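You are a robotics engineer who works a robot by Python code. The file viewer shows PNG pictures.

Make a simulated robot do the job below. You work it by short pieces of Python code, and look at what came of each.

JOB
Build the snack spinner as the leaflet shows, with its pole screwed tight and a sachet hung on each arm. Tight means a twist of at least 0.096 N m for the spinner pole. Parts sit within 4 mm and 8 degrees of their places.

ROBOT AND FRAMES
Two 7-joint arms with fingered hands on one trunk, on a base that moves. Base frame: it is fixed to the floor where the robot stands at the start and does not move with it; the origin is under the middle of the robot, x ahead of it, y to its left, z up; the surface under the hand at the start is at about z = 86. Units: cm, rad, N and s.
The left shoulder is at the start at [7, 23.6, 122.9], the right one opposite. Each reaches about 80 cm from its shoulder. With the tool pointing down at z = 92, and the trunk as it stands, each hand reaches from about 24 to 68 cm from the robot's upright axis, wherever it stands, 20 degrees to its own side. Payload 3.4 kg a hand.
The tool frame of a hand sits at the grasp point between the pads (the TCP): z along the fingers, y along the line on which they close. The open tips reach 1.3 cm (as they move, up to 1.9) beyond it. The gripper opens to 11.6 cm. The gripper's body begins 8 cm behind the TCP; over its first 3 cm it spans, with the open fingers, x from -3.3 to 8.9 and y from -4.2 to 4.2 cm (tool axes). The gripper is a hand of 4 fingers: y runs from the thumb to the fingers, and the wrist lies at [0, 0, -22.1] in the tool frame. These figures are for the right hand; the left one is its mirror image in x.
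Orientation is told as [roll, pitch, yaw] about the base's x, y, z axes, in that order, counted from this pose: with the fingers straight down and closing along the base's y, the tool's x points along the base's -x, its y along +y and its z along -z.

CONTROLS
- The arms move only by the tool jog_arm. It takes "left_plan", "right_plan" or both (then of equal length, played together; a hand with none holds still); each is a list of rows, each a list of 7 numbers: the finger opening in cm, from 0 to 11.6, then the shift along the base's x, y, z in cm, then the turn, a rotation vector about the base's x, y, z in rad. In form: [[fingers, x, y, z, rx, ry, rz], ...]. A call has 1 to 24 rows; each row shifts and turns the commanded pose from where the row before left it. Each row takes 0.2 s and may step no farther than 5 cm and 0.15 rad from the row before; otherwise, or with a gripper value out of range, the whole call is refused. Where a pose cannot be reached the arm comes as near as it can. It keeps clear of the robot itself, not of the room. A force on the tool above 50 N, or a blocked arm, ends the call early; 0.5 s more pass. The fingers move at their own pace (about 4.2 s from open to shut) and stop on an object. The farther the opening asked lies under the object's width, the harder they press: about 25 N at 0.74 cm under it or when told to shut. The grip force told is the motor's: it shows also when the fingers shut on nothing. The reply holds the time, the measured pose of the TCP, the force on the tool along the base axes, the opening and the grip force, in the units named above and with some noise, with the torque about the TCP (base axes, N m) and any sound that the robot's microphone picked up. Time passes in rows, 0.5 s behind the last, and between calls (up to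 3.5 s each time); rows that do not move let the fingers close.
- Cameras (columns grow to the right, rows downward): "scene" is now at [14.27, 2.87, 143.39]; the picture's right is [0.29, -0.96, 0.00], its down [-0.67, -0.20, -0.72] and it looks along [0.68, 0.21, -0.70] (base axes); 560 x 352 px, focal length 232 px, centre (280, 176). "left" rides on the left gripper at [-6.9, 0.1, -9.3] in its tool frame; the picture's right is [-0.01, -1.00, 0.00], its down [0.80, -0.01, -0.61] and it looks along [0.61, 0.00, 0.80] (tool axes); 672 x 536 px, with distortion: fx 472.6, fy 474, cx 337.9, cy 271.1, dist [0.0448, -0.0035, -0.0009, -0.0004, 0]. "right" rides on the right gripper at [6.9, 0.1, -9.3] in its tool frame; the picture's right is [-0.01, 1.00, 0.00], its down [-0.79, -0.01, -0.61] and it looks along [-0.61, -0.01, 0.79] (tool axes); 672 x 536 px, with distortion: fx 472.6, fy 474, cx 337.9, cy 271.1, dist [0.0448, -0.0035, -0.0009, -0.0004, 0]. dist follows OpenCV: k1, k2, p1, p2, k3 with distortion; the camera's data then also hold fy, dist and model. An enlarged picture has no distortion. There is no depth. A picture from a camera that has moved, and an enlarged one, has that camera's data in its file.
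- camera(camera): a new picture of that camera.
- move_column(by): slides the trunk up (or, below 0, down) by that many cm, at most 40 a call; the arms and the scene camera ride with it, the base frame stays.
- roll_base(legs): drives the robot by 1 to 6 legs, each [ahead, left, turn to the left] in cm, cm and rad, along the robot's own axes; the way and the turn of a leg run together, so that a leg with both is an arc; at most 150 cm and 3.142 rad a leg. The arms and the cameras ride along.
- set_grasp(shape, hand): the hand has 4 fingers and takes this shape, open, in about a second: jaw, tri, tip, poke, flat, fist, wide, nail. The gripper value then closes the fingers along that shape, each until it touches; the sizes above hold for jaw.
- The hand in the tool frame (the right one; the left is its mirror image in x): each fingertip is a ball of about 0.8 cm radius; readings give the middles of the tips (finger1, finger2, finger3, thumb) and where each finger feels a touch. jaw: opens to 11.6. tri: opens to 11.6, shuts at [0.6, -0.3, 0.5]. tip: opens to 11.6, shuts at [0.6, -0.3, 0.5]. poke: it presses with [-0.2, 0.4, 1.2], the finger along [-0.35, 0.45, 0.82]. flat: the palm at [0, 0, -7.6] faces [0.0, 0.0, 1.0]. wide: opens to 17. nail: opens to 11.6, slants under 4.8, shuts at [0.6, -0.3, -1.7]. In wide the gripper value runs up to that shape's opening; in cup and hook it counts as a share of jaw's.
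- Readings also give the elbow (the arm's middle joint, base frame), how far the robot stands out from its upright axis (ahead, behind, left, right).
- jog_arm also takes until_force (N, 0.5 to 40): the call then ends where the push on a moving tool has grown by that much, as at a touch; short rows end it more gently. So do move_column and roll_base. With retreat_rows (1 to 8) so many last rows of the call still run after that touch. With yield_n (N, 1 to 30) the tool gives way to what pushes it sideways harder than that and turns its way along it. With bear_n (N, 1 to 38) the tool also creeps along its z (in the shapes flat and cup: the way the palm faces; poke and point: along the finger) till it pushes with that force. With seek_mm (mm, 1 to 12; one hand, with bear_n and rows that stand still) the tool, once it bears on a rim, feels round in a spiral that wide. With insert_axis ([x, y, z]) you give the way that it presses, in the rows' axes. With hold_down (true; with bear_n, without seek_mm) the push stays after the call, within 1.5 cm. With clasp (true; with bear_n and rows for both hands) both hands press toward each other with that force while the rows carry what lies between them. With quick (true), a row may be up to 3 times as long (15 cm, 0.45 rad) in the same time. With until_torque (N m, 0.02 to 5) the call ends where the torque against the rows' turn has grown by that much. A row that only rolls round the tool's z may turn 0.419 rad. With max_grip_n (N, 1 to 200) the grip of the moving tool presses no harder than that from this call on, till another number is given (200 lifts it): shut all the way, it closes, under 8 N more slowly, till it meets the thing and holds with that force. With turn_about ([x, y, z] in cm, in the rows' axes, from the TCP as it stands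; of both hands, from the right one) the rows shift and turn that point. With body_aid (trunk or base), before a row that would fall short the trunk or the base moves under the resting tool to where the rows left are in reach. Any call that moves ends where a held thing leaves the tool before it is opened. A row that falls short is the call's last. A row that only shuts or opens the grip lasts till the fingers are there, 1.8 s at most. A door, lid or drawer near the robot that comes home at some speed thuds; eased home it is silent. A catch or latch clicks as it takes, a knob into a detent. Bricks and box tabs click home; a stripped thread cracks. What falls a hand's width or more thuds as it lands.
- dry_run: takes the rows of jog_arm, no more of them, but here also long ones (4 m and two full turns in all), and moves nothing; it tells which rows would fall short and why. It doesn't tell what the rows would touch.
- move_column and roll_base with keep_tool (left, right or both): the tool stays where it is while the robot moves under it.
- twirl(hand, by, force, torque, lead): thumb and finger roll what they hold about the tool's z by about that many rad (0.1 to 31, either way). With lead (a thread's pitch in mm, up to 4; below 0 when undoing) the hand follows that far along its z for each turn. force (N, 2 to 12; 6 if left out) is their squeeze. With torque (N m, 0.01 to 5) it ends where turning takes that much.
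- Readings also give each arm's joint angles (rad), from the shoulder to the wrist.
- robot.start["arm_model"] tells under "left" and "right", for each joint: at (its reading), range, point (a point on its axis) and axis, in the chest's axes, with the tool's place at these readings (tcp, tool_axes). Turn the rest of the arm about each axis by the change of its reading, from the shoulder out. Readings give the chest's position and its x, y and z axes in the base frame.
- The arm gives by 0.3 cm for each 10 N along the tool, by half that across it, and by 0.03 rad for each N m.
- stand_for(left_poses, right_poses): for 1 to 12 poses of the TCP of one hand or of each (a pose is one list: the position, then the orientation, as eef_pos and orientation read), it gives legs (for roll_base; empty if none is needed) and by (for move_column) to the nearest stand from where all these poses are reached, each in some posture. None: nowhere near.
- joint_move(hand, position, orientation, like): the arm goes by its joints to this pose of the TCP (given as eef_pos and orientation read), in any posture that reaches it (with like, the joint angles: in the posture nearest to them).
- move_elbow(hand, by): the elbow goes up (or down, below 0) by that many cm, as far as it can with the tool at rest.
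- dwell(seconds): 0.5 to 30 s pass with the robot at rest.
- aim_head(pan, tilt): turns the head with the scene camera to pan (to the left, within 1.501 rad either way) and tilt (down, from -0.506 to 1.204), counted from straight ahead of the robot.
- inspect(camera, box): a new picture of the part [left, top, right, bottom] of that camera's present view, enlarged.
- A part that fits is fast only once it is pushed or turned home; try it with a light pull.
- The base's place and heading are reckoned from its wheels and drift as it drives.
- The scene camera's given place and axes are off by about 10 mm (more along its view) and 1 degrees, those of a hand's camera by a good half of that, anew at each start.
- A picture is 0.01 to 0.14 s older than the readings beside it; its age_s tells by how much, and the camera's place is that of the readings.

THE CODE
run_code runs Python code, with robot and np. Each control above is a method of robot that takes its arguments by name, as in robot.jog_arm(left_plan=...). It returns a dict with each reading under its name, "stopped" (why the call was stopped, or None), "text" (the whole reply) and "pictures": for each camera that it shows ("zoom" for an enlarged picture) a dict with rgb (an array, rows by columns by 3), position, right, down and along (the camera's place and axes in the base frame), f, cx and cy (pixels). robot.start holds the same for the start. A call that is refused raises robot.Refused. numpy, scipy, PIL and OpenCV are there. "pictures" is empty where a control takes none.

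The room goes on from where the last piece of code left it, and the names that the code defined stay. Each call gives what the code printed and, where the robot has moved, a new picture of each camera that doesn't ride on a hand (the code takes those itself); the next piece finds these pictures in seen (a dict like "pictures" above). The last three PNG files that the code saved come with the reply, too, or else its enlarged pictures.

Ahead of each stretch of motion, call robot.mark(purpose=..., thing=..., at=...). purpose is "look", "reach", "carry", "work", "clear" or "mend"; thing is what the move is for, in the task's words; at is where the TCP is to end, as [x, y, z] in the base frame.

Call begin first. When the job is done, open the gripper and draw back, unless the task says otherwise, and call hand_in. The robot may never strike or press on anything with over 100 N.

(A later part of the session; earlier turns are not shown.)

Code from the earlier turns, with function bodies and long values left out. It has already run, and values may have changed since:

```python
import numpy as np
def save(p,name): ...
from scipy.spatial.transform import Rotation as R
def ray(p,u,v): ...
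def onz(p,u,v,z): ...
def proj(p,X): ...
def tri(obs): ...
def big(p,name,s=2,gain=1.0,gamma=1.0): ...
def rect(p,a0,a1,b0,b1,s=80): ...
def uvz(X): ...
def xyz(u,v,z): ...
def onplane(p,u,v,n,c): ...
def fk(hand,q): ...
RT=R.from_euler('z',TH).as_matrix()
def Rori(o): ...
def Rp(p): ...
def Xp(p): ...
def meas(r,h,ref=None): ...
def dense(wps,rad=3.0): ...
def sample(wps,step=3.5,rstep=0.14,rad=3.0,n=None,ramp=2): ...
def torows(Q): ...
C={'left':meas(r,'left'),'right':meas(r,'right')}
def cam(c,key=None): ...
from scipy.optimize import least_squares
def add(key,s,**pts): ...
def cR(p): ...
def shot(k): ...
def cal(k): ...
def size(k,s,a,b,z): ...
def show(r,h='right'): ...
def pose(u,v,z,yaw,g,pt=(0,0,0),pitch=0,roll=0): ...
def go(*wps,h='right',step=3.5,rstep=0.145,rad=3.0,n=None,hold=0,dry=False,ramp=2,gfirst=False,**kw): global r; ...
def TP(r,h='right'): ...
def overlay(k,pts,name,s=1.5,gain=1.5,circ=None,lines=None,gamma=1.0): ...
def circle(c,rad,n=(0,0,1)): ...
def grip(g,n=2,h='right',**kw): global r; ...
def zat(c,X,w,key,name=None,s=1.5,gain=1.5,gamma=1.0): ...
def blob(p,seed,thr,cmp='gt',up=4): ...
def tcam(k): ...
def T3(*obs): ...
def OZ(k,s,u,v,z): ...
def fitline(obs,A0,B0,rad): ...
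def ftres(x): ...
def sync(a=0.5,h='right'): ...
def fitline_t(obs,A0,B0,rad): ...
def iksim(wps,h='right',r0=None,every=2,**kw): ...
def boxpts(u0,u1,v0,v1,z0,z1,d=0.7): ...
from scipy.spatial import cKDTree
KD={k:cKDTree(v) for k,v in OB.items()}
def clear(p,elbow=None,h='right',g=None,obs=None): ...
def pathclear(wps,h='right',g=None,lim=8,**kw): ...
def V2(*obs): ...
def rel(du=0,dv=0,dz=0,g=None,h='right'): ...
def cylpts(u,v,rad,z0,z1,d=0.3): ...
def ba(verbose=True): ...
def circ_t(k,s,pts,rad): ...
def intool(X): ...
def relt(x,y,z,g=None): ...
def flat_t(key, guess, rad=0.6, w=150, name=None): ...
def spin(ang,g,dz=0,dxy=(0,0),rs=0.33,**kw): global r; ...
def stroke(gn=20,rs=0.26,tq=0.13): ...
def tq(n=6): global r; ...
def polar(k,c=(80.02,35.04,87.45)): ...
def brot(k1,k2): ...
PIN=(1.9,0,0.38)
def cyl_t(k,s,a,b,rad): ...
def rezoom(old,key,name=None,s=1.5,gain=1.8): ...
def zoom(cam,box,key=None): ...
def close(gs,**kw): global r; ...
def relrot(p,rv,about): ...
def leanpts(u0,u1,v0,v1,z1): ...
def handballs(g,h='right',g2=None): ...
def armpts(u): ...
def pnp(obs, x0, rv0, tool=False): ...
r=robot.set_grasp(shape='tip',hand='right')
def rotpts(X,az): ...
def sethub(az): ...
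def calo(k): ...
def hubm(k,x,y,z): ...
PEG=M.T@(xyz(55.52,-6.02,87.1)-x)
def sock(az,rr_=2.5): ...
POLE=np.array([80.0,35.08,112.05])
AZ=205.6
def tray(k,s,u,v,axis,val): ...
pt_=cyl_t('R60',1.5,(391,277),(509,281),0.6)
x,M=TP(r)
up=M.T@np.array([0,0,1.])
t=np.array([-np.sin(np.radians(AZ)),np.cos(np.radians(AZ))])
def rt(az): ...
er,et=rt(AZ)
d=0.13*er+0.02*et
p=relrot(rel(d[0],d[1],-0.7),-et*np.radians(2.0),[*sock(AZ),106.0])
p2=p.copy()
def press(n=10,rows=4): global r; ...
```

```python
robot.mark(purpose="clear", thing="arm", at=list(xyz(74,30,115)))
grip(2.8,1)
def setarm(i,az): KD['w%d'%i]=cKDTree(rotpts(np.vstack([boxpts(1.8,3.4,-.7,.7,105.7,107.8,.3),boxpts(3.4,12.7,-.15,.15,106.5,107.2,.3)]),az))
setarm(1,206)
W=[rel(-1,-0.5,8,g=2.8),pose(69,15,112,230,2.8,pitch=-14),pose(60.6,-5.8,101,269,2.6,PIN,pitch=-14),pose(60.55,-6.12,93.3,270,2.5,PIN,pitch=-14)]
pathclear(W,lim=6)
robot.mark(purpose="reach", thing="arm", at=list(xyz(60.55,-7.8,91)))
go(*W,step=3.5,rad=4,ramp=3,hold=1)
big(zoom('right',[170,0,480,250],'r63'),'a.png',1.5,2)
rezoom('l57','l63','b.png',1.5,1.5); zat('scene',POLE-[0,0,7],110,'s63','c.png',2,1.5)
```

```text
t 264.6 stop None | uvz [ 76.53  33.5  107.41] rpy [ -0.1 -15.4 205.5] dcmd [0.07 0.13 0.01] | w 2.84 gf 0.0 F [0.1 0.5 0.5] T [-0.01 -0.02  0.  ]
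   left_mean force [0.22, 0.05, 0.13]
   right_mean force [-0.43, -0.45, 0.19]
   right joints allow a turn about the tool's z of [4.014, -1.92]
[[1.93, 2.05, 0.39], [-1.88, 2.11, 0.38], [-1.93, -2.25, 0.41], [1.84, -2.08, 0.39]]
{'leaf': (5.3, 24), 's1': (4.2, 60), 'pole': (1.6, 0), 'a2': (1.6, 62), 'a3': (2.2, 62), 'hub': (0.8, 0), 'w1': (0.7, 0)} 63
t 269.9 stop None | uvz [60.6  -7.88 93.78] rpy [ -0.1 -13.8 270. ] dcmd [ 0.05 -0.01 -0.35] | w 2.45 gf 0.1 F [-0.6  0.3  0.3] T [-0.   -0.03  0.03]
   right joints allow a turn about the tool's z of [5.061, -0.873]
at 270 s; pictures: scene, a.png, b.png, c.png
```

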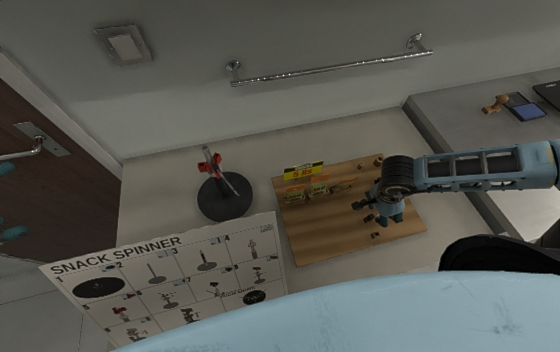

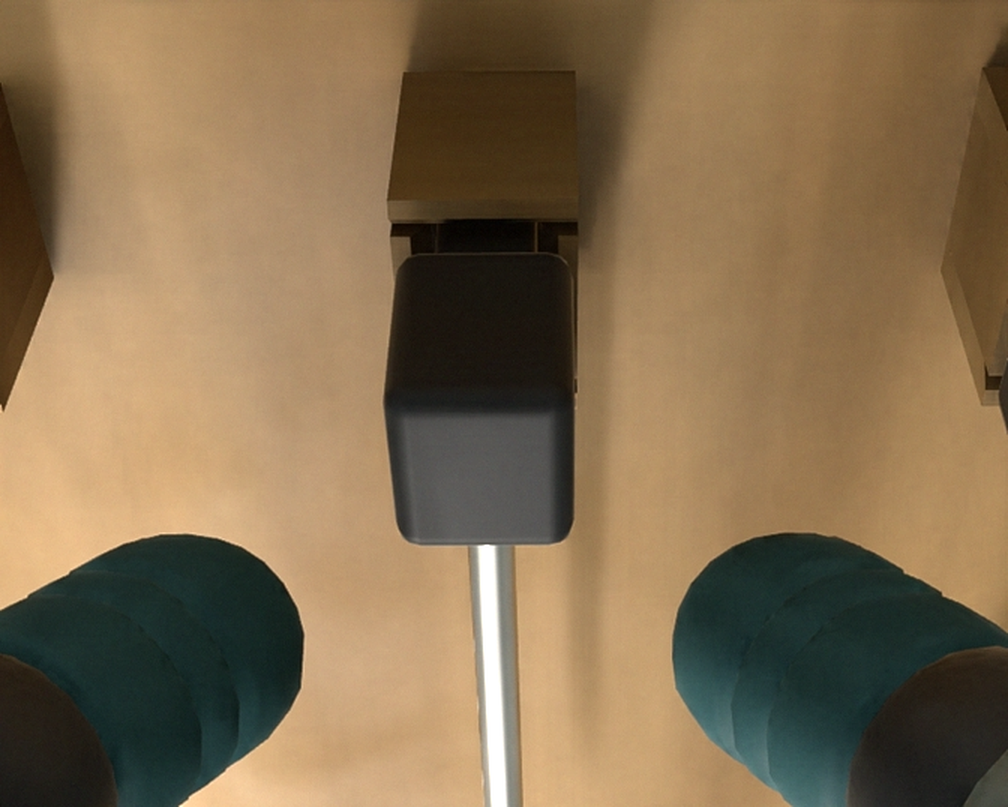

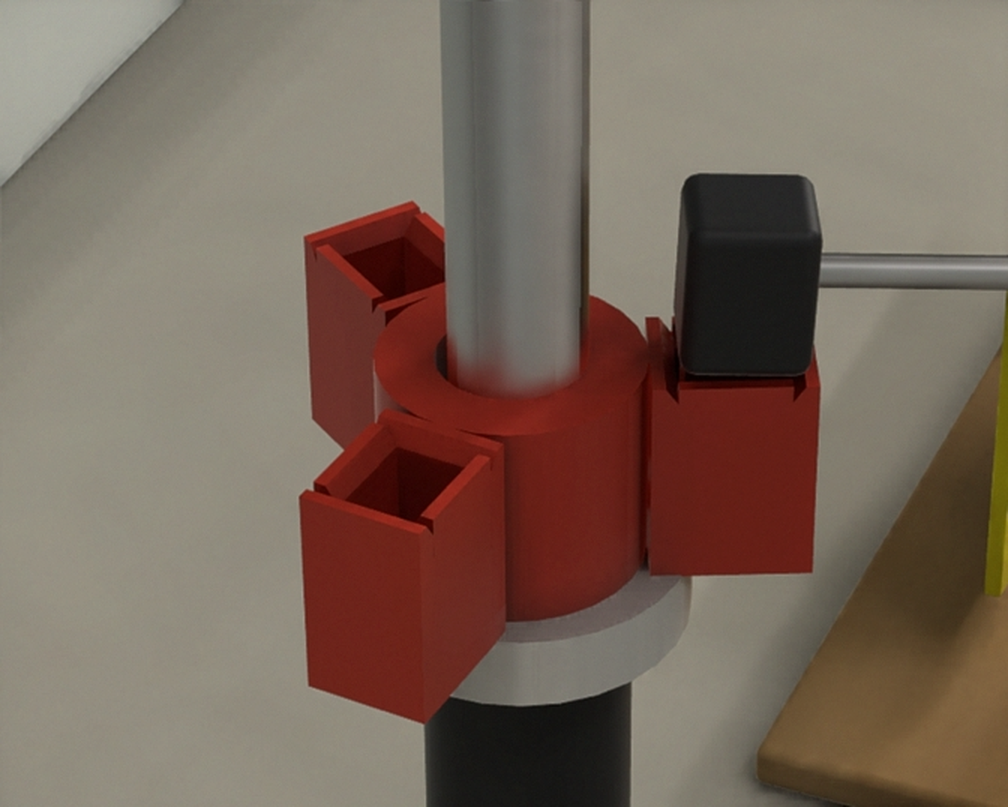

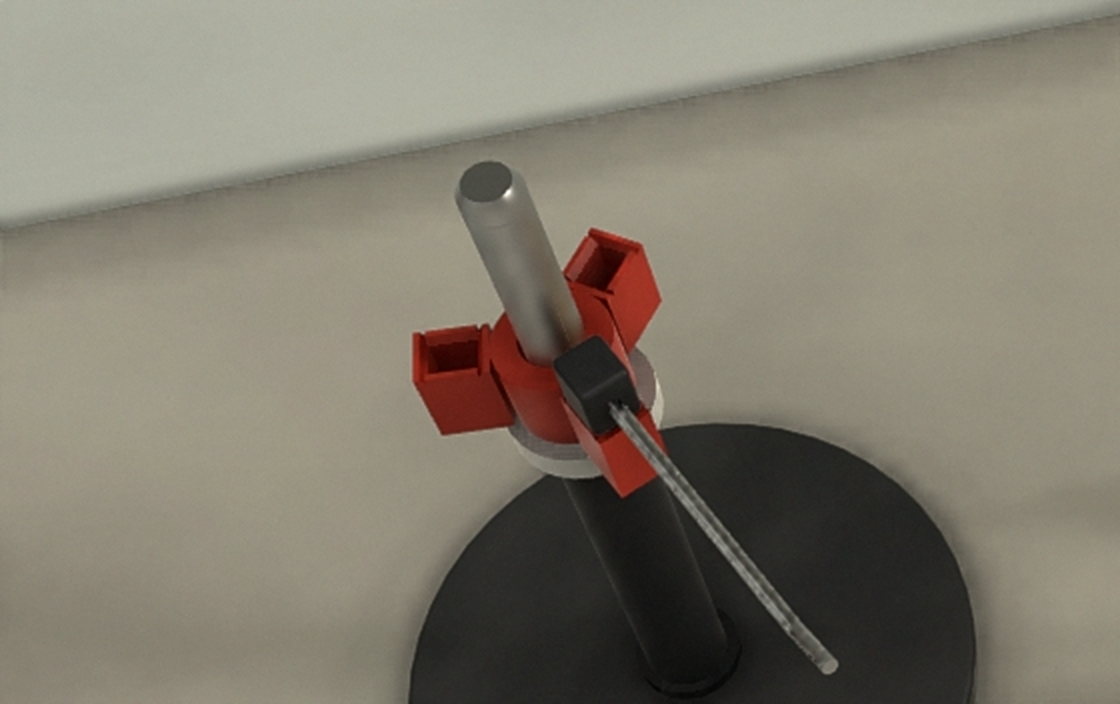

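```python
b=np.mean([OZ('r63',1.5,*q,91.1) for q in ((384,402),(575,402),(396,525),(572,525))],0); print(b)
sync(0.8)
def pickarm(u,v,roll=0,g0=2.4):
    global PEG
    go(pose(u,v,90.3,270,g0,PIN,pitch=-14,roll=roll),step=1.2,hold=1)
    close([2.0,1.6,1.2,0.75,0.3,0.3])
    x,M=TP(r); PEG=M.T@(xyz(u,v+0.2,87.1)-x); print('PEG',PEG)
pickarm(b[0],b[1]-0.05)
robot.mark(purpose="carry", thing="arm", at=list(xyz(*sock(326,4),107.5)))
go(rel(dz=4.0),step=0.9,hold=1)
del KD['a2']
big(zoom('right',[170,60,480,440],'r64'),'a.png',1.5,2)
AZ=325.6
W=[rel(3,1,11),pose(82,22,111,305,0.3,PEG,pitch=-15),pose(*sock(AZ),109.5,AZ,0.3,PEG,pitch=-15.5),pose(*sock(AZ),106.6,AZ,0.3,PEG,pitch=-15.5)]
pathclear(W,lim=6,g=1.5); go(*W,dry=True); iksim(W,every=5)
```

```text
[60.532 -6.1   91.1  ]
t 271.4 stop None | uvz [60.56 -7.85 91.05] rpy [ -0.1 -13.8 270.2] dcmd [ 0.03  0.05 -0.08] | w 2.45 gf 0.1 F [ 0.9 -0.2 -0.4] T [ 0.    0.02 -0.02]
   right joints allow a turn about the tool's z of [5.061, -1.047]
t 273.2 stop None | uvz [60.58 -7.84 91.04] rpy [ -0.1 -13.8 270.2] dcmd [ 0.04  0.07 -0.09] | w 1.64 gf 24.6 F [ 0.6  0.2 -0.1] T [0.   0.02 0.02]
   left_mean force [0.05, 0.21, -0.07]
   right_mean force [0.06, -0.16, -0.01]
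   right_touch [[1.87, 0.62, 0.24], None, None, [1.94, -0.8, 0.15]]
   right joints allow a turn about the tool's z of [5.061, -1.047]
[[1.85, 1.11, 0.21], [-1.93, 0.53, 0.07], [-1.87, -0.48, -0.01], [1.92, -1.28, 0.21]]
PEG [ 2.772 -0.033  3.376]
t 275.0 stop None | uvz [60.48 -7.94 95.01] rpy [ -0.1 -13.8 270.2] dcmd [-0.05 -0.04 -0.12] | w 1.64 gf 25.0 F [ 0.8 -0.6  0.8] T [-0.05  0.01  0.  ]
   right_touch [[1.9, 0.58, 0.22], None, None, [1.82, -0.79, 0.27]]
   right joints allow a turn about the tool's z of [5.061, -0.873]
{'s1': (4.4, 2), 'pole': (1.4, 59), 'a3': (3.3, 0), 'hub': (3.3, 62), 'w1': (2.6, 62)} 63
20 every row is in reach
right fingertips at the last pose, as now bent (base frame): [[76.4, 46.9, 109.8], [79.4, 44.8, 111.0], [79.0, 43.9, 111.0], [75.4, 44.7, 109.8]]
0 [ 1.21  1.38 -2.03  2.17 -2.3   1.19 -2.09] elb [ 45. -21. 135.] wr [ 61.  -3. 117.]
5 [ 1.44  1.4  -1.84  2.31 -2.01  1.5  -2.21] elb [ 46. -22. 137.] wr [ 65.   0. 128.]
10 [ 1.53  0.83 -1.73  2.02 -1.84  1.61 -2.27] elb [ 59. -13. 137.] wr [ 72.  13. 132.]
15 [ 1.58  0.31 -1.66  1.48 -1.78  1.62 -2.61] elb [ 65.  -1. 139.] wr [ 79.  26. 136.]
20 [ 1.5  -0.04 -1.71  1.16 -1.84  1.49 -2.87] elb [ 65.   9. 136.] wr [ 79.  36. 132.]
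at 275 s; pictures: scene, a.png
```

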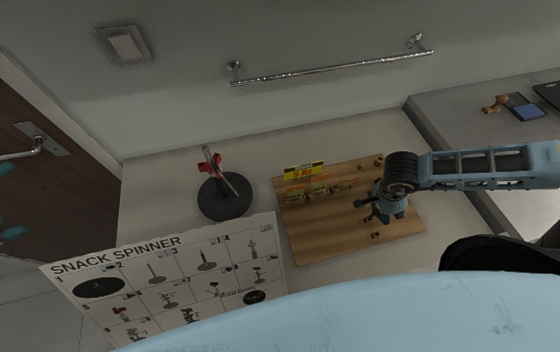

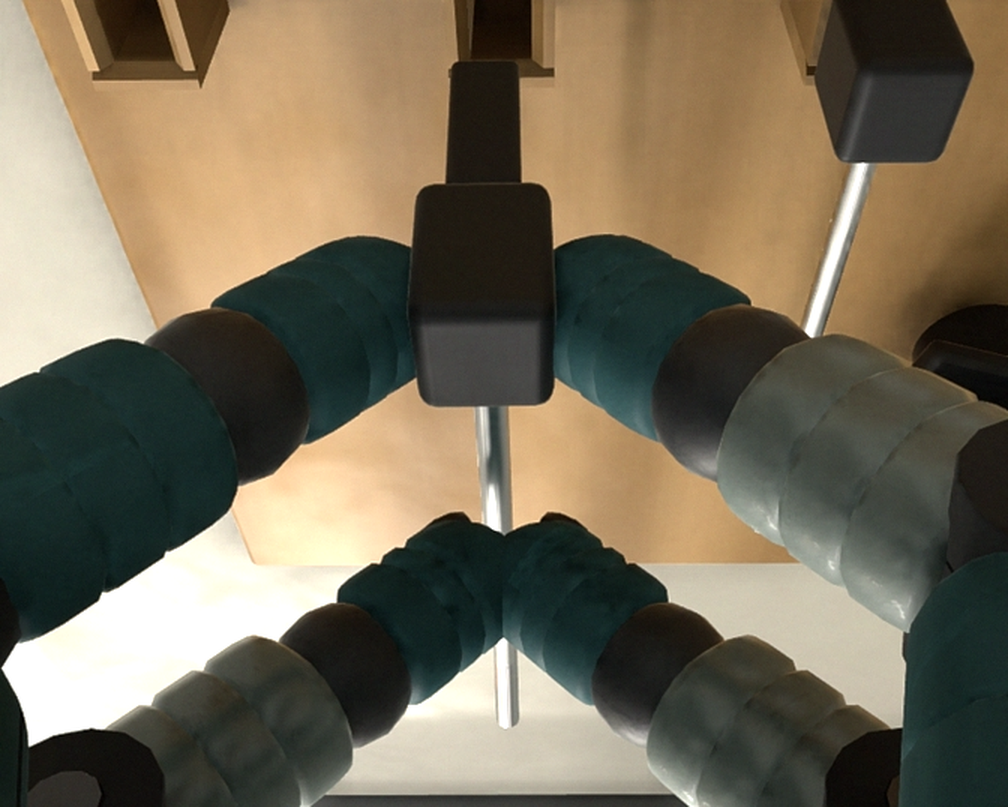

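```python
pe=tray('r64',1.5,485,62,2,3.3); print(pe,tray('r64',1.5,481.5,310,2,-0.7),tray('r64',1.5,508.5,724,0,-7.6))
PEG=np.array([pe[0]-0.56,pe[1]+0.03,3.4])
W=[rel(3,1,11),pose(82,22,111,305,0.3,PEG,pitch=-15),pose(*sock(AZ),109.5,AZ,0.3,PEG,pitch=-15.5),pose(*sock(AZ),106.5,AZ,0.3,PEG,pitch=-15.5)]
go(*W,step=3.2,rad=5,ramp=3,hold=1)
zat('left',[*sock(AZ),107.5],130,'l65','a.png',1.5,1.8); zat('scene',[*sock(AZ,4),107.5],93,'s65','b.png',2,1.8); big(zoom('right',[130,0,480,280],'r65'),'c.png',1.5,1.8)
```

```text
[ 3.414 -0.119  3.3  ] [ 2.374 -0.039 -0.7  ] [-7.6   -0.047  2.334]
t 280.4 stop None | uvz [ 83.9   32.71 110.27] rpy [  0.1 -15.3 325.3] dcmd [ 0.26  0.01 -0.27] | w 1.64 gf 25.0 F [-0.5 -0.  -0.4] T [ 0.03 -0.02  0.03]
   right_touch [[1.92, 0.62, 0.19], None, None, [1.85, -0.81, 0.22]]
   right joints allow a turn about the tool's z of [6.283, -0.175]
at 280 s; pictures: scene, a.png, b.png, c.png
```

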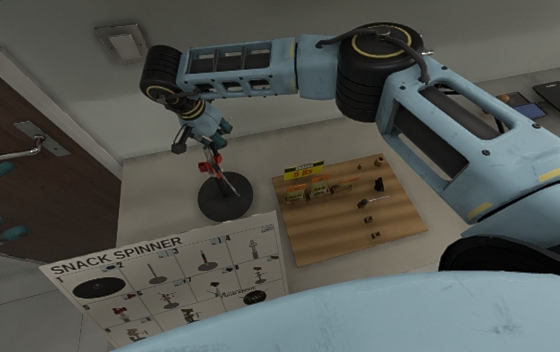

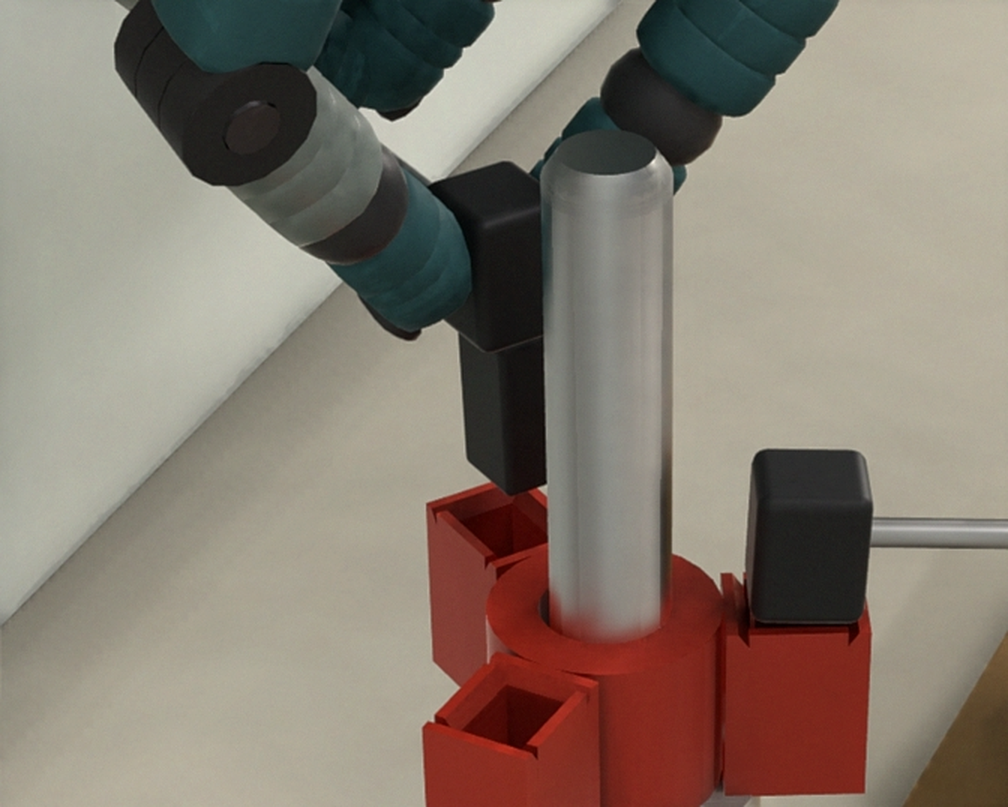

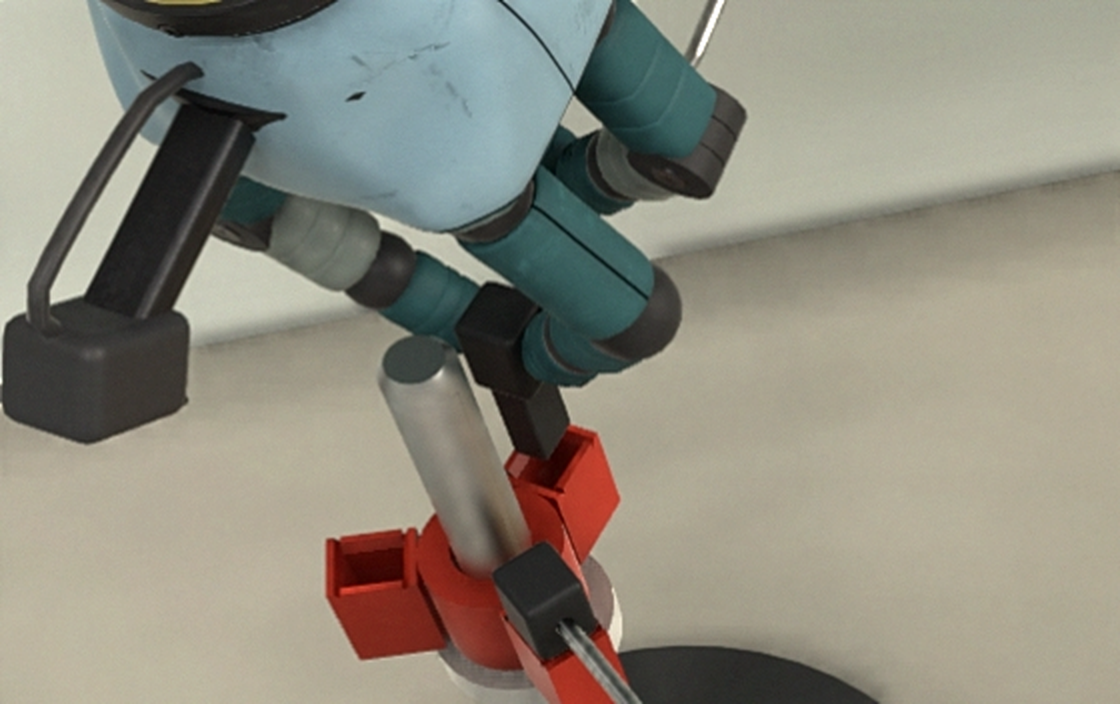

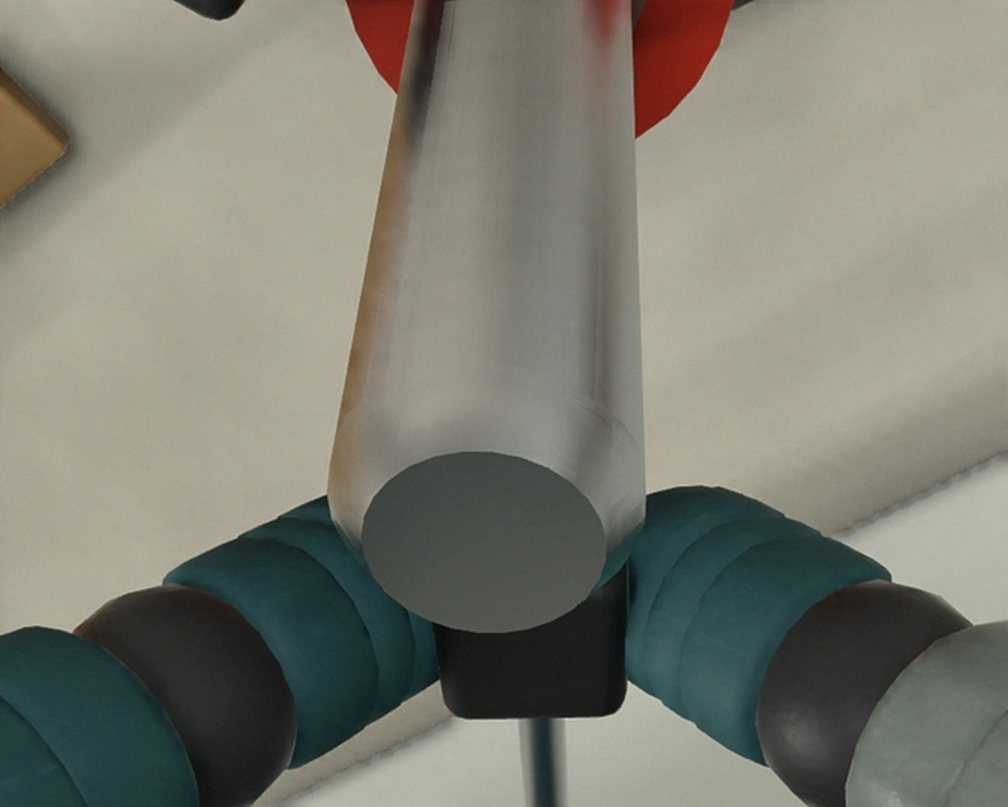

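```python
def fitxy(obs,az,x0):
    Rm=R.from_euler('z',az,degrees=True)
    def res(x): return np.concatenate([proj(cal(k),xyz(*(x+Rm.apply(m))))-[(u+.5)/s-.5,(v+.5)/s-.5] for k,s,u,v,m in obs])
    s=least_squares(res,x0); return s.x,np.round(s.fun,1)
S_,e1=fitxy([('l65',1.5,426,502,(.93,.735,0)),('l65',1.5,434,660,(.93,.735,-2.6)),('s65',2,596,432,(.93,-.735,0)),('s65',2,620,499,(.93,-.735,-2.6))],AZ,[82,33.6,105.7])
G_,e2=fitxy([('l65',1.5,468,462,(.57,.37,0)),('l65',1.5,511,495,(-.57,.37,0)),('s65',2,546,458,(-.57,-.37,0)),('s65',2,569,427,(.57,-.37,0)),('s65',2,516,447,(-.57,.37,0))],AZ,[82,33.6,106.5])
print(S_,G_,S_-G_,e1,e2)
er,et=rt(AZ); d=S_-G_; print(d@er,d@et)
pt_=cyl_t('r65',1.5,(362,538),(607,546),0.6); x,M=TP(r); dd=uvz(M@(PEG-pt_)); print('hand cam: peg from pole',dd@er,dd@et,dd[2])
if np.hypot(*d[:2])<0.4:
    go(rel(d[0],d[1],-0.25),rel(d[0],d[1],d[2]-2.5),step=0.25,rad=0.1,until_force=5,ramp=0)
    rezoom('l65','l66','a.png',1.5)
```

```text
[ 82.033  33.69  105.73 ] [ 81.999  33.59  106.431] [ 0.034  0.1   -0.701] [ 0.2 -0.2 -0.5 -0.2  0.   0.4  0.2  0.7] [-0.8 -2.3 -0.2  1.4  0.   2.4  1.  -2.5 -0.5  2.9]
-0.028483973321800252 0.10180047321812748
hand cam: peg from pole 2.5644943705014103 0.02751167249026965 -5.720001864534252
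t 283.3 stop None | uvz [ 83.67  32.79 107.33] rpy [  0.1 -15.3 325.3] dcmd [ 0.01 -0.02 -0.01] | w 1.64 gf 25.4 F [-0.2  0.3  3.6] T [ 0.06  0.03 -0.01]
   right_touch [[1.86, 0.58, 0.21], None, None, [1.89, -0.8, 0.2]]
   right joints allow a turn about the tool's z of [6.109, -0.175]
at 283 s; pictures: scene, a.png
```

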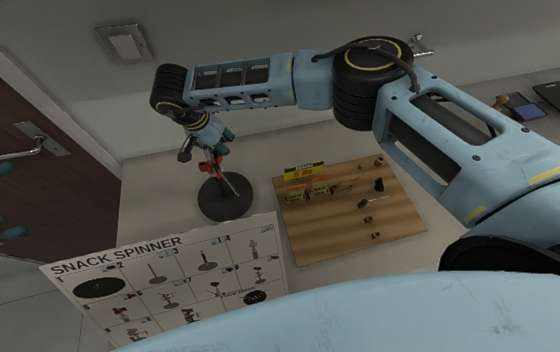

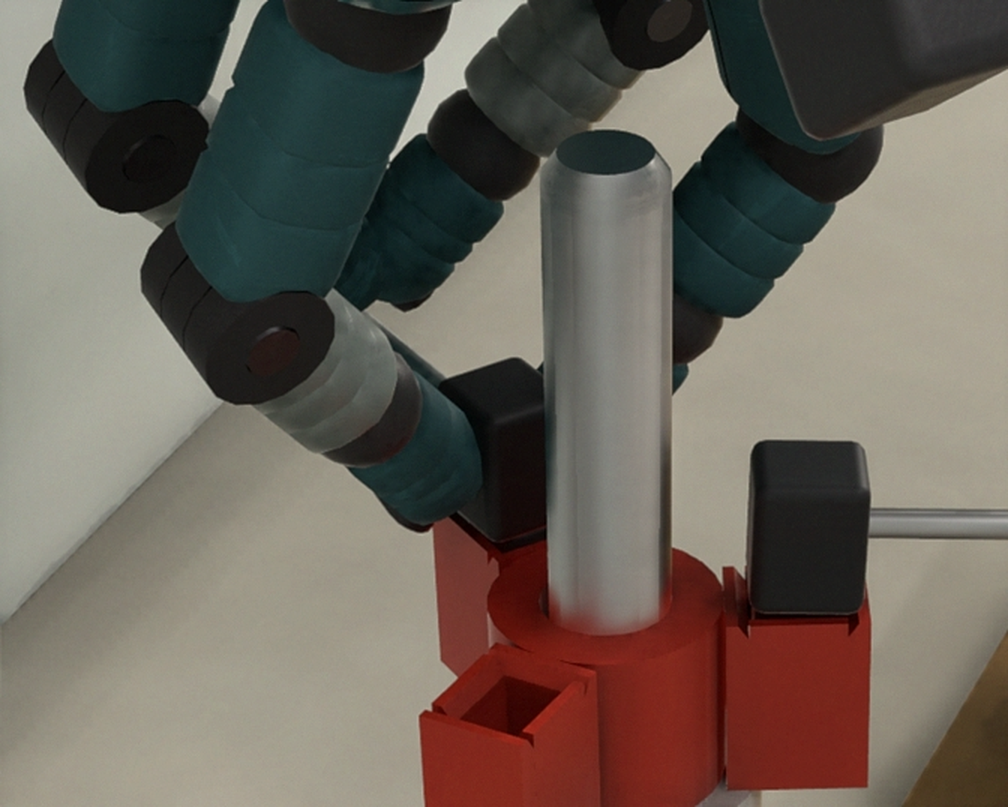

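```python
robot.mark(purpose="work", thing="arm", at=list(xyz(*C['right'][:3])))
press(9,4)
robot.mark(purpose="clear", thing="arm", at=list(xyz(84,30,116)))
grip(2.8,1); setarm(2,325.5)
for ro in (0,3,5):
    for pi in (-14,-11): print(ro,pi,{k:v for k,v in clear(pose(65.53,-6.25,90.4,270,2.3,PIN,pitch=pi,roll=ro)).items() if v<4})
W=[rel(0.5,-0.3,9,g=2.8),pose(73,15,113,295,2.8,pitch=-14),pose(63,-5.8,101,271,2.4,PIN,pitch=-13,roll=3),pose(64.8,-6.2,93.3,270,2.3,PIN,pitch=-13,roll=3)]
pathclear(W+[pose(65.53,-6.25,90.35,270,2.3,PIN,pitch=-13,roll=3)],lim=6)
```

```text
t 284.3 stop None | uvz [ 83.63  32.65 107.26] rpy [ -0.1 -15.1 325.3] dcmd [-0.03 -0.15 -0.08] | w 1.64 gf 24.9 F [-0.1 -1.5  7.3] T [0.09 0.11 0.  ]
   left_mean force [-0.05, 0.2, 0.05]
   right_mean force [1.16, 0.04, 5.76]
   right_touch [[1.88, 0.6, 0.25], None, None, [1.76, -0.82, 0.28]]
   right joints allow a turn about the tool's z of [6.109, -0.175]
t 286.6 stop None | uvz [ 83.72  32.71 107.31] rpy [ -0.1 -15.3 325.3] dcmd [0.09 0.06 0.05] | w 2.74 gf 0.1 F [ 0.3 -0.4 -0.4] T [-0.01 -0.01 -0.02]
   left_mean force [0.07, -0.01, 0.15]
   right_mean force [0.09, -0.29, 0.66]
   right joints allow a turn about the tool's z of [6.109, -0.175]
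[[1.94, 2.09, 0.38], [-1.88, 2.16, 0.42], [-1.84, -2.2, 0.41], [1.8, -2.16, 0.47]]
0 -14 {'s1': 0.0, 'clip': 1.5, 'h1': 3.0, 'a3': 0.4}
0 -11 {'s1': 0.1, 'clip': 1.4, 'h1': 3.0, 'a3': 0.4}
3 -14 {'s1': 0.2, 'clip': 1.5, 'h1': 3.1, 'a3': 0.4}
3 -11 {'s1': 0.3, 'clip': 1.5, 'h1': 3.1, 'a3': 0.4}
5 -14 {'s1': 0.3, 'clip': 1.5, 'h1': 3.2, 'a3': 0.4}
5 -11 {'s1': 0.4, 'clip': 1.5, 'h1': 3.2, 'a3': 0.4}
{'s1': (0.2, 66), 'clip': (1.5, 68), 'pole': (1.7, 0), 'h1': (3.1, 68), 'a3': (0.2, 66), 'hub': (0.8, 0), 'w1': (1.9, 0), 'w2': (0.6, 0)} 69
at 287 s; pictures: scene
```

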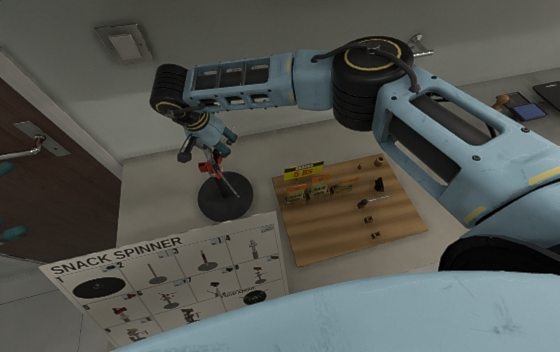

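```python
robot.mark(purpose="reach", thing="arm", at=list(xyz(65.5,-8,91)))
W[-1]=pose(65.1,-6.2,92.8,270,2.4,PIN,pitch=-13,roll=3)
go(*W,step=3.5,rad=4,ramp=3,hold=1)
rezoom('r63','r67','a.png',1.5,2)
rezoom('l57','l67','b.png',1.5,1.5); rezoom('s63','s67','c.png',2,1.5)
```

```text
t 292.2 stop None | uvz [65.07 -8.   93.22] rpy [  3.  -12.9 270.3] dcmd [-0.01 -0.04 -0.38] | w 2.47 gf 0.1 F [-0.9  0.  -0.1] T [ 0.01 -0.02 -0.01]
   right joints allow a turn about the tool's z of [5.236, -0.873]
at 292 s; pictures: scene, a.png, b.png, c.png
```

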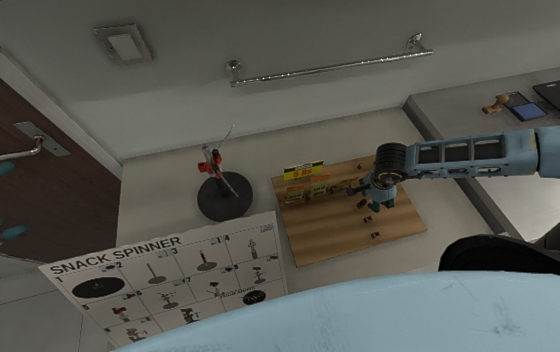

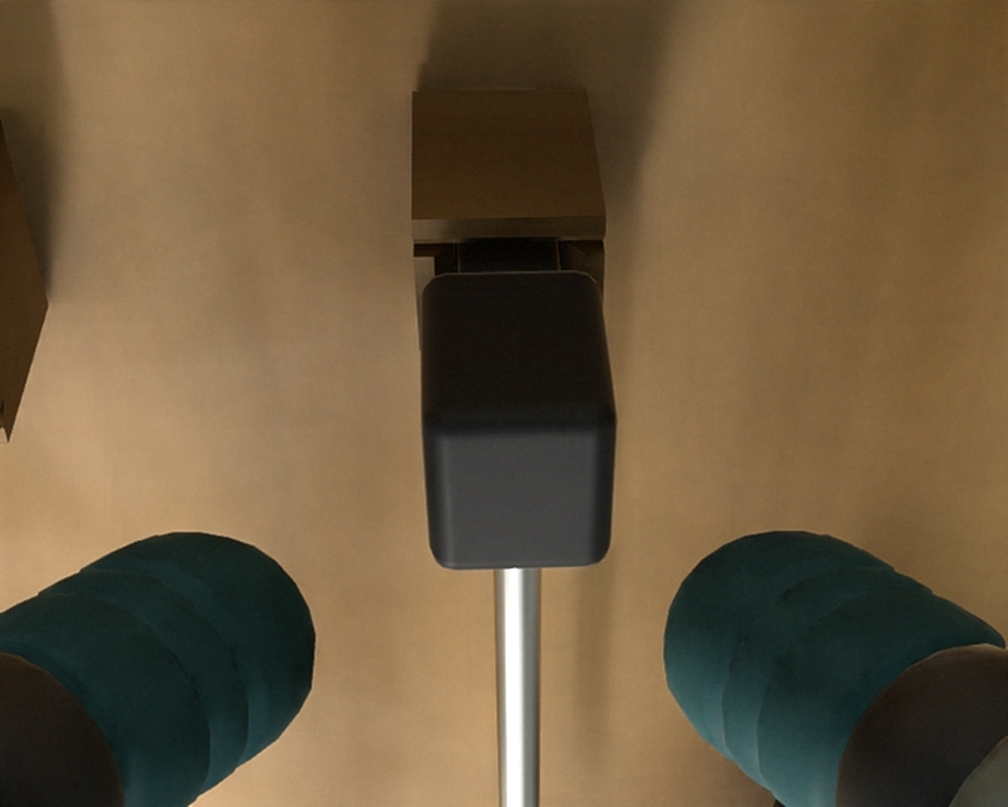

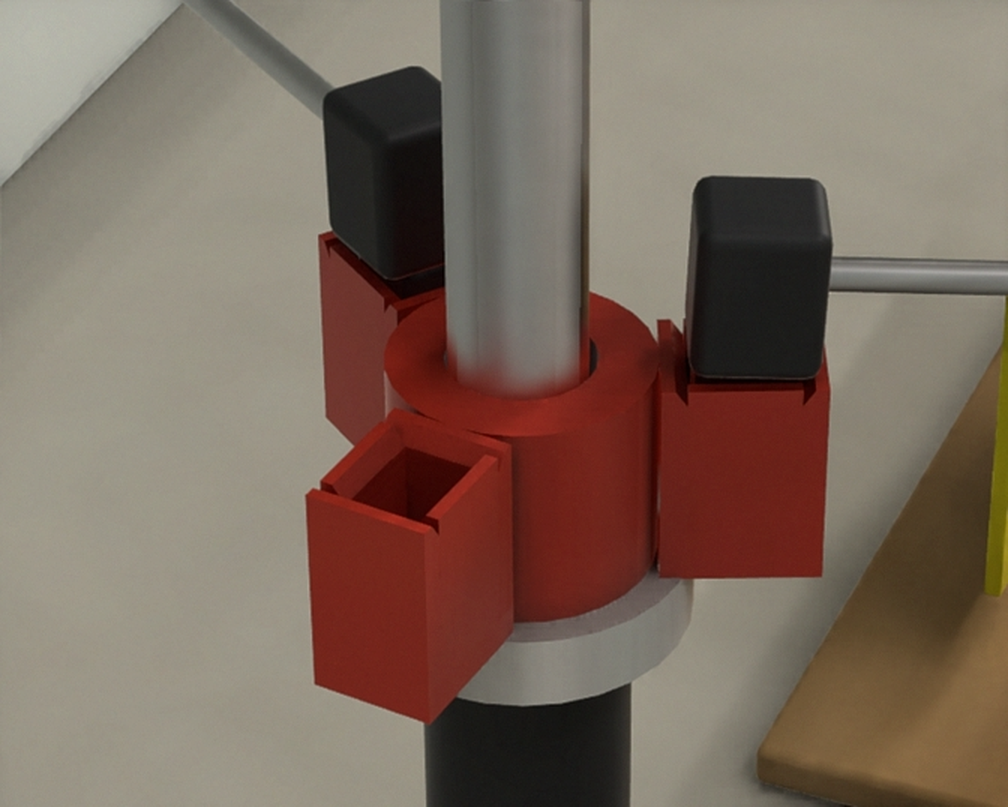

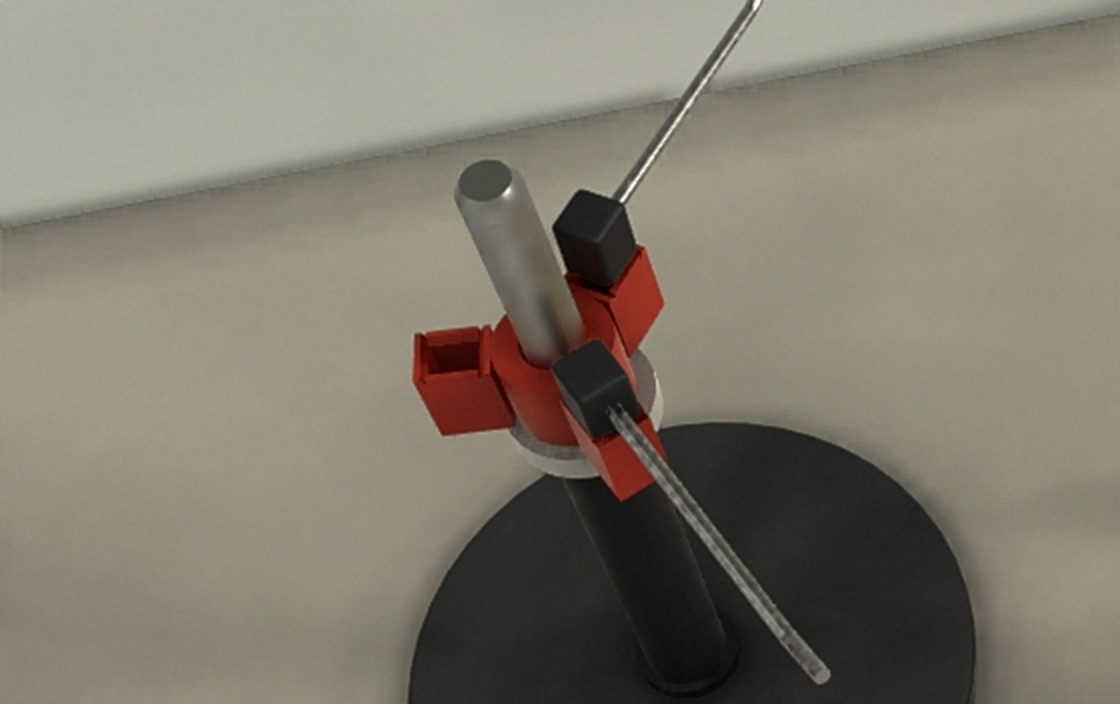

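```python
b=np.mean([OZ('r67',1.5,*q,91.1) for q in ((422,425),(617,422),(430,548),(609,546))],0); print(b)
sync(0.7)
go(pose(b[0],b[1]-0.05,90.35,270,2.4,PIN,pitch=-13,roll=3),step=1.0,hold=1)
close([2.0,1.6,1.2,0.75,0.3,0.3])
robot.mark(purpose="carry", thing="arm", at=list(xyz(*sock(85,4),107.5)))
go(rel(dz=3.2),rel(-1.5,0,5.5),step=0.9,rad=0.6,hold=1)
del KD['a3']
rezoom('r64','r68','a.png',1.5,2)
```

```text
[65.444 -6.119 91.1  ]
t 293.7 stop None | uvz [65.43 -7.81 91.2 ] rpy [  3.  -12.9 270.3] dcmd [0.   0.12 0.05] | w 2.47 gf 0.1 F [-0.2 -0.4 -0.5] T [ 0.    0.01 -0.02]
   right joints allow a turn about the tool's z of [5.236, -1.047]
t 295.4 stop None | uvz [65.44 -7.82 91.19] rpy [  3.  -12.9 270.3] dcmd [0.01 0.12 0.04] | w 1.46 gf 25.1 F [ 0.4 -0.5  0.2] T [-0.04  0.02  0.  ]
   left_mean force [0.06, 0.0, 0.12]
   right_mean force [-0.06, 0.08, 0.14]
   right_touch [[1.87, 0.63, 0.3], None, None, [1.89, -0.83, 0.32]]
   right joints allow a turn about the tool's z of [5.236, -1.047]
[[1.91, 1.12, 0.25], [-1.9, 0.58, 0.0], [-1.91, -0.5, -0.08], [1.93, -1.32, 0.28]]
t 297.8 stop None | uvz [63.94 -7.75 96.61] rpy [  3.  -12.9 270.3] dcmd [ 0.02  0.18 -0.04] | w 1.46 gf 25.4 F [ 0.3 -0.4 -0.2] T [ 0.04 -0.01  0.01]
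   right_touch [[1.91, 0.56, 0.27], None, None, [1.97, -0.74, 0.32]]
   right joints allow a turn about the tool's z of [5.061, -0.873]
at 298 s; pictures: scene, a.png
```

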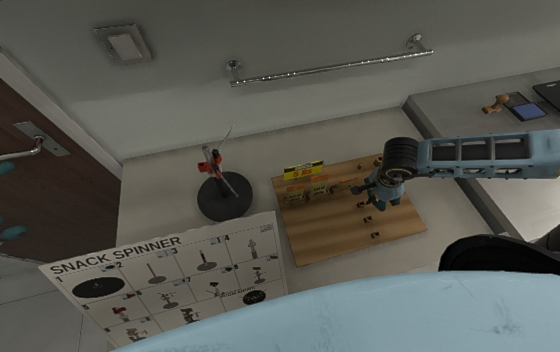

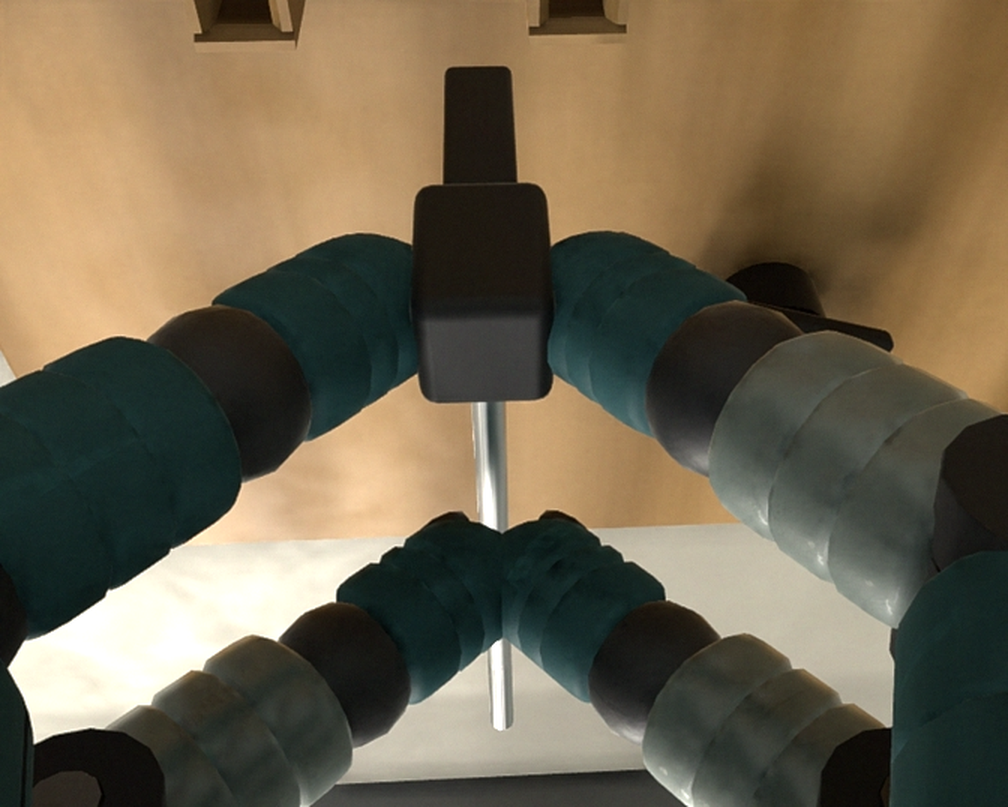

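```python
pe=tray('r68',1.5,478,67,2,3.45); bl=tray('r68',1.5,482.5,305,2,-0.55); print(pe,bl,tray('r68',1.5,502.5,726,0,-7.6))
PEG=np.array([pe[0]-0.56,pe[1]+0.03,3.55]); AZ=84.7
W=[rel(0,1,11),pose(76,14,114.5,170,0.3,PEG,pitch=-14,roll=2),pose(*sock(AZ,3),114.5,AZ,0.3,PEG,pitch=-14.5,roll=2),pose(*sock(AZ),106.6,AZ,0.3,PEG,pitch=-14.5,roll=2)]
pathclear(W,lim=6,g=1.5)
def heldclear(wps,pts,lim=6,**kw):
    Q=sample([C['right']]+list(wps),**{**dict(step=0.7,rstep=0.04),**kw}); o={}
    for k in KD:
        ds=[KD[k].query((RT.T@Rp(p)@np.array(pts).T).T+p[:3])[0].min() for p in Q]
        if min(ds)<lim: o[k]=(round(float(min(ds)),1),int(np.argmin(ds)))
    print('held',o,len(Q)); return o
o=heldclear(W,np.vstack([np.linspace(PEG,(1.6,0,-.5),5),np.linspace((1.9,0,.4),(-8,0,2.5),12)]),rad=4)
if min(v[0] for k,v in o.items() if k!='hub')>1.2:
    go(*W,step=3.2,rad=4,ramp=3,hold=1)
    zat('left',[*sock(AZ),107.5],130,'l69','a.png',1.5,1.8); zat('scene',[*sock(AZ,4),107.5],93,'s69','b.png',2,1.8); rezoom('r65','r69','c.png',1,1.8)
```

```text
[ 3.313 -0.211  3.45 ] [ 2.343 -0.037 -0.55 ] [-7.6   -0.151  2.292]
{'s1': (2.1, 0), 'clip': (5.9, 0), 'shelf': (5.8, 48), 'pole': (1.3, 84), 'hub': (3.4, 84), 'w1': (2.7, 84), 'w2': (2.7, 84)} 85
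held {'pole': (1.7, 107), 'hub': (1.0, 107), 'w1': (3.4, 107), 'w2': (3.4, 107)} 108
t 306.0 stop None | uvz [ 80.27  39.38 110.6 ] rpy [  1.8 -14.3  84.8] dcmd [-0.07  0.04 -0.13] | w 1.47 gf 25.3 F [-0.5 -0.   0.4] T [ 0.01 -0.03 -0.03]
   right_touch [[1.92, 0.61, 0.32], None, None, [1.94, -0.77, 0.24]]
   right joints allow a turn about the tool's z of [1.745, -4.189]
at 306 s; pictures: scene, a.png, b.png, c.png
```

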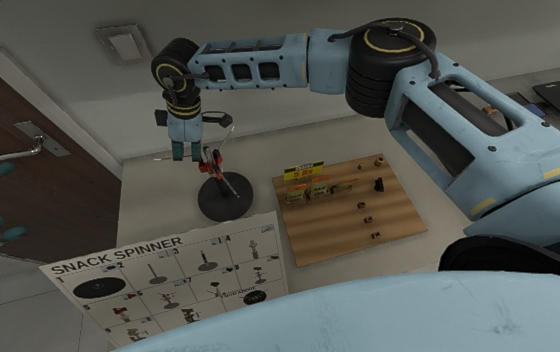

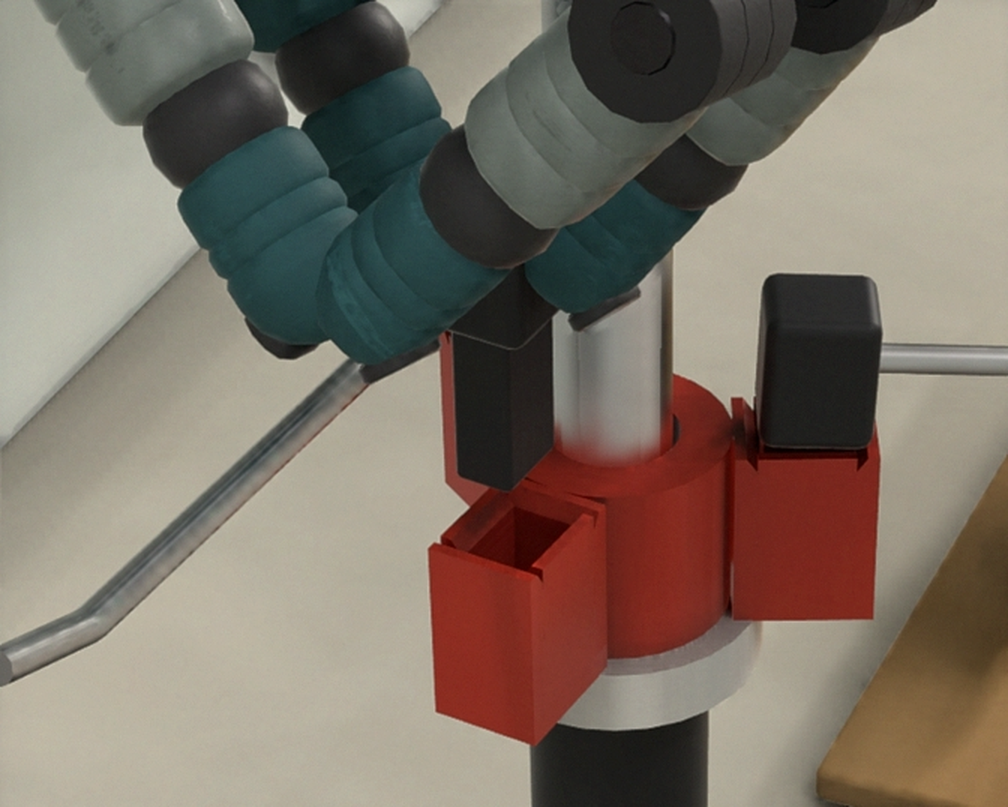

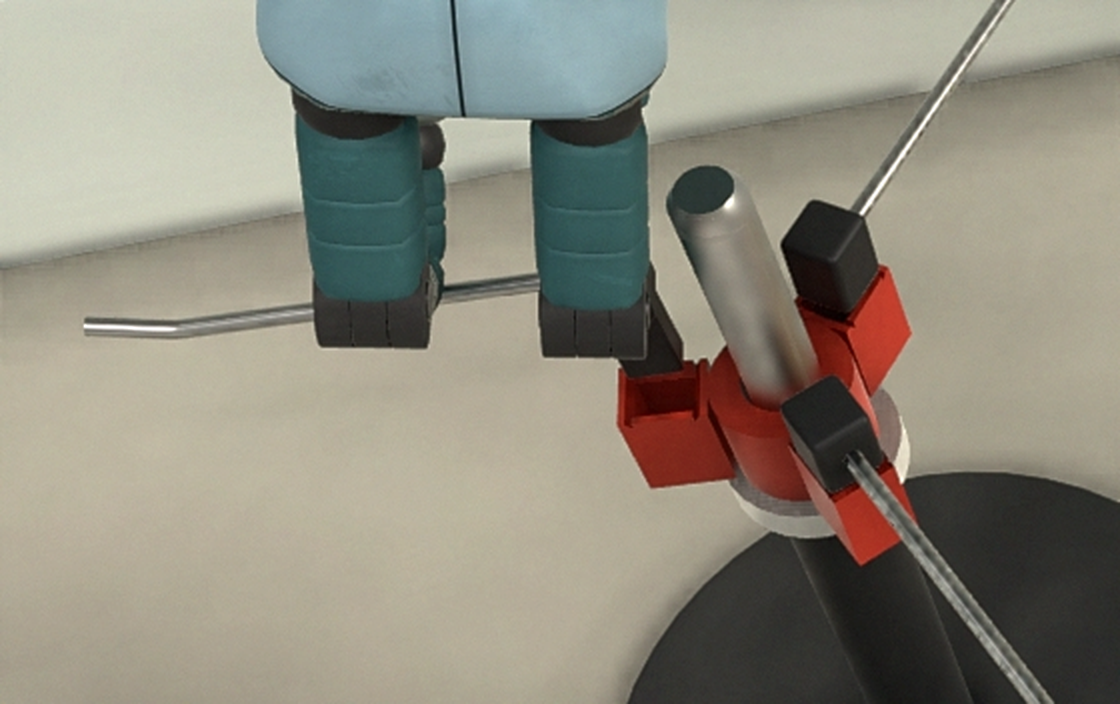

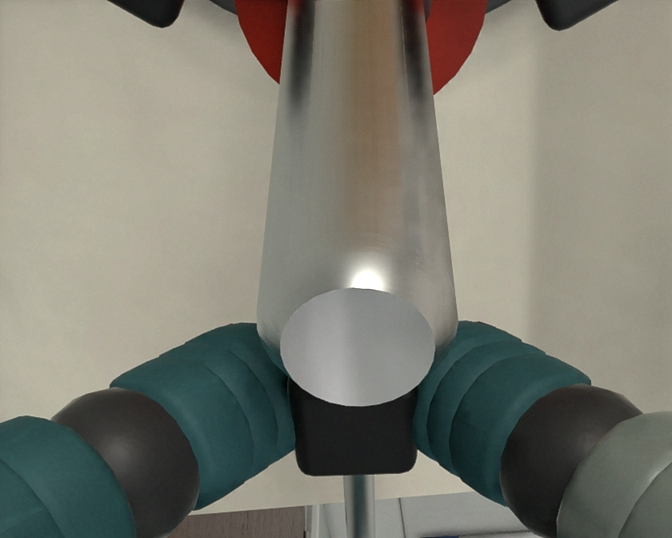

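```python
import inspect as _i
so,e1=fitxy([('l69',1.5,429,548,(.93,-.735,0)),('l69',1.5,532,580,(.93,.735,0)),('l69',1.5,436,712,(.93,-.735,-2.6)),('l69',1.5,535,745,(.93,.735,-2.6)),('s69',2,618,369,(.93,-.735,0)),('s69',2,651,488,(.93,.735,-2.6))],AZ,np.array([80.2,37.5,105.7]))
pg,e2=fitxy([('l69',1.5,459,475,(.57,-.37,0)),('l69',1.5,511,491,(.57,.37,0)),('l69',1.5,554,447,(-.57,.37,0)),('s69',2,628,376,(.57,.37,0)),('s69',2,683,370,(-.57,.37,0))],AZ,np.array([80.2,37.5,106.5]))
print(so,e1,pg,e2,so-pg)
```

```text
[ 80.097  37.57  105.701] [-0.4 -0.4 -0.6  0.3  0.1 -0.6  0.3 -0.1 -0.   0.8  0.3  1.5] [ 80.28   37.431 106.56 ] [-1.  -0.1 -1.1  0.1  0.6 -1.3  0.3  2.4  0.4  1.9] [-0.183  0.139 -0.858]
at 306 s; pictures: none, as the robot has not moved
```

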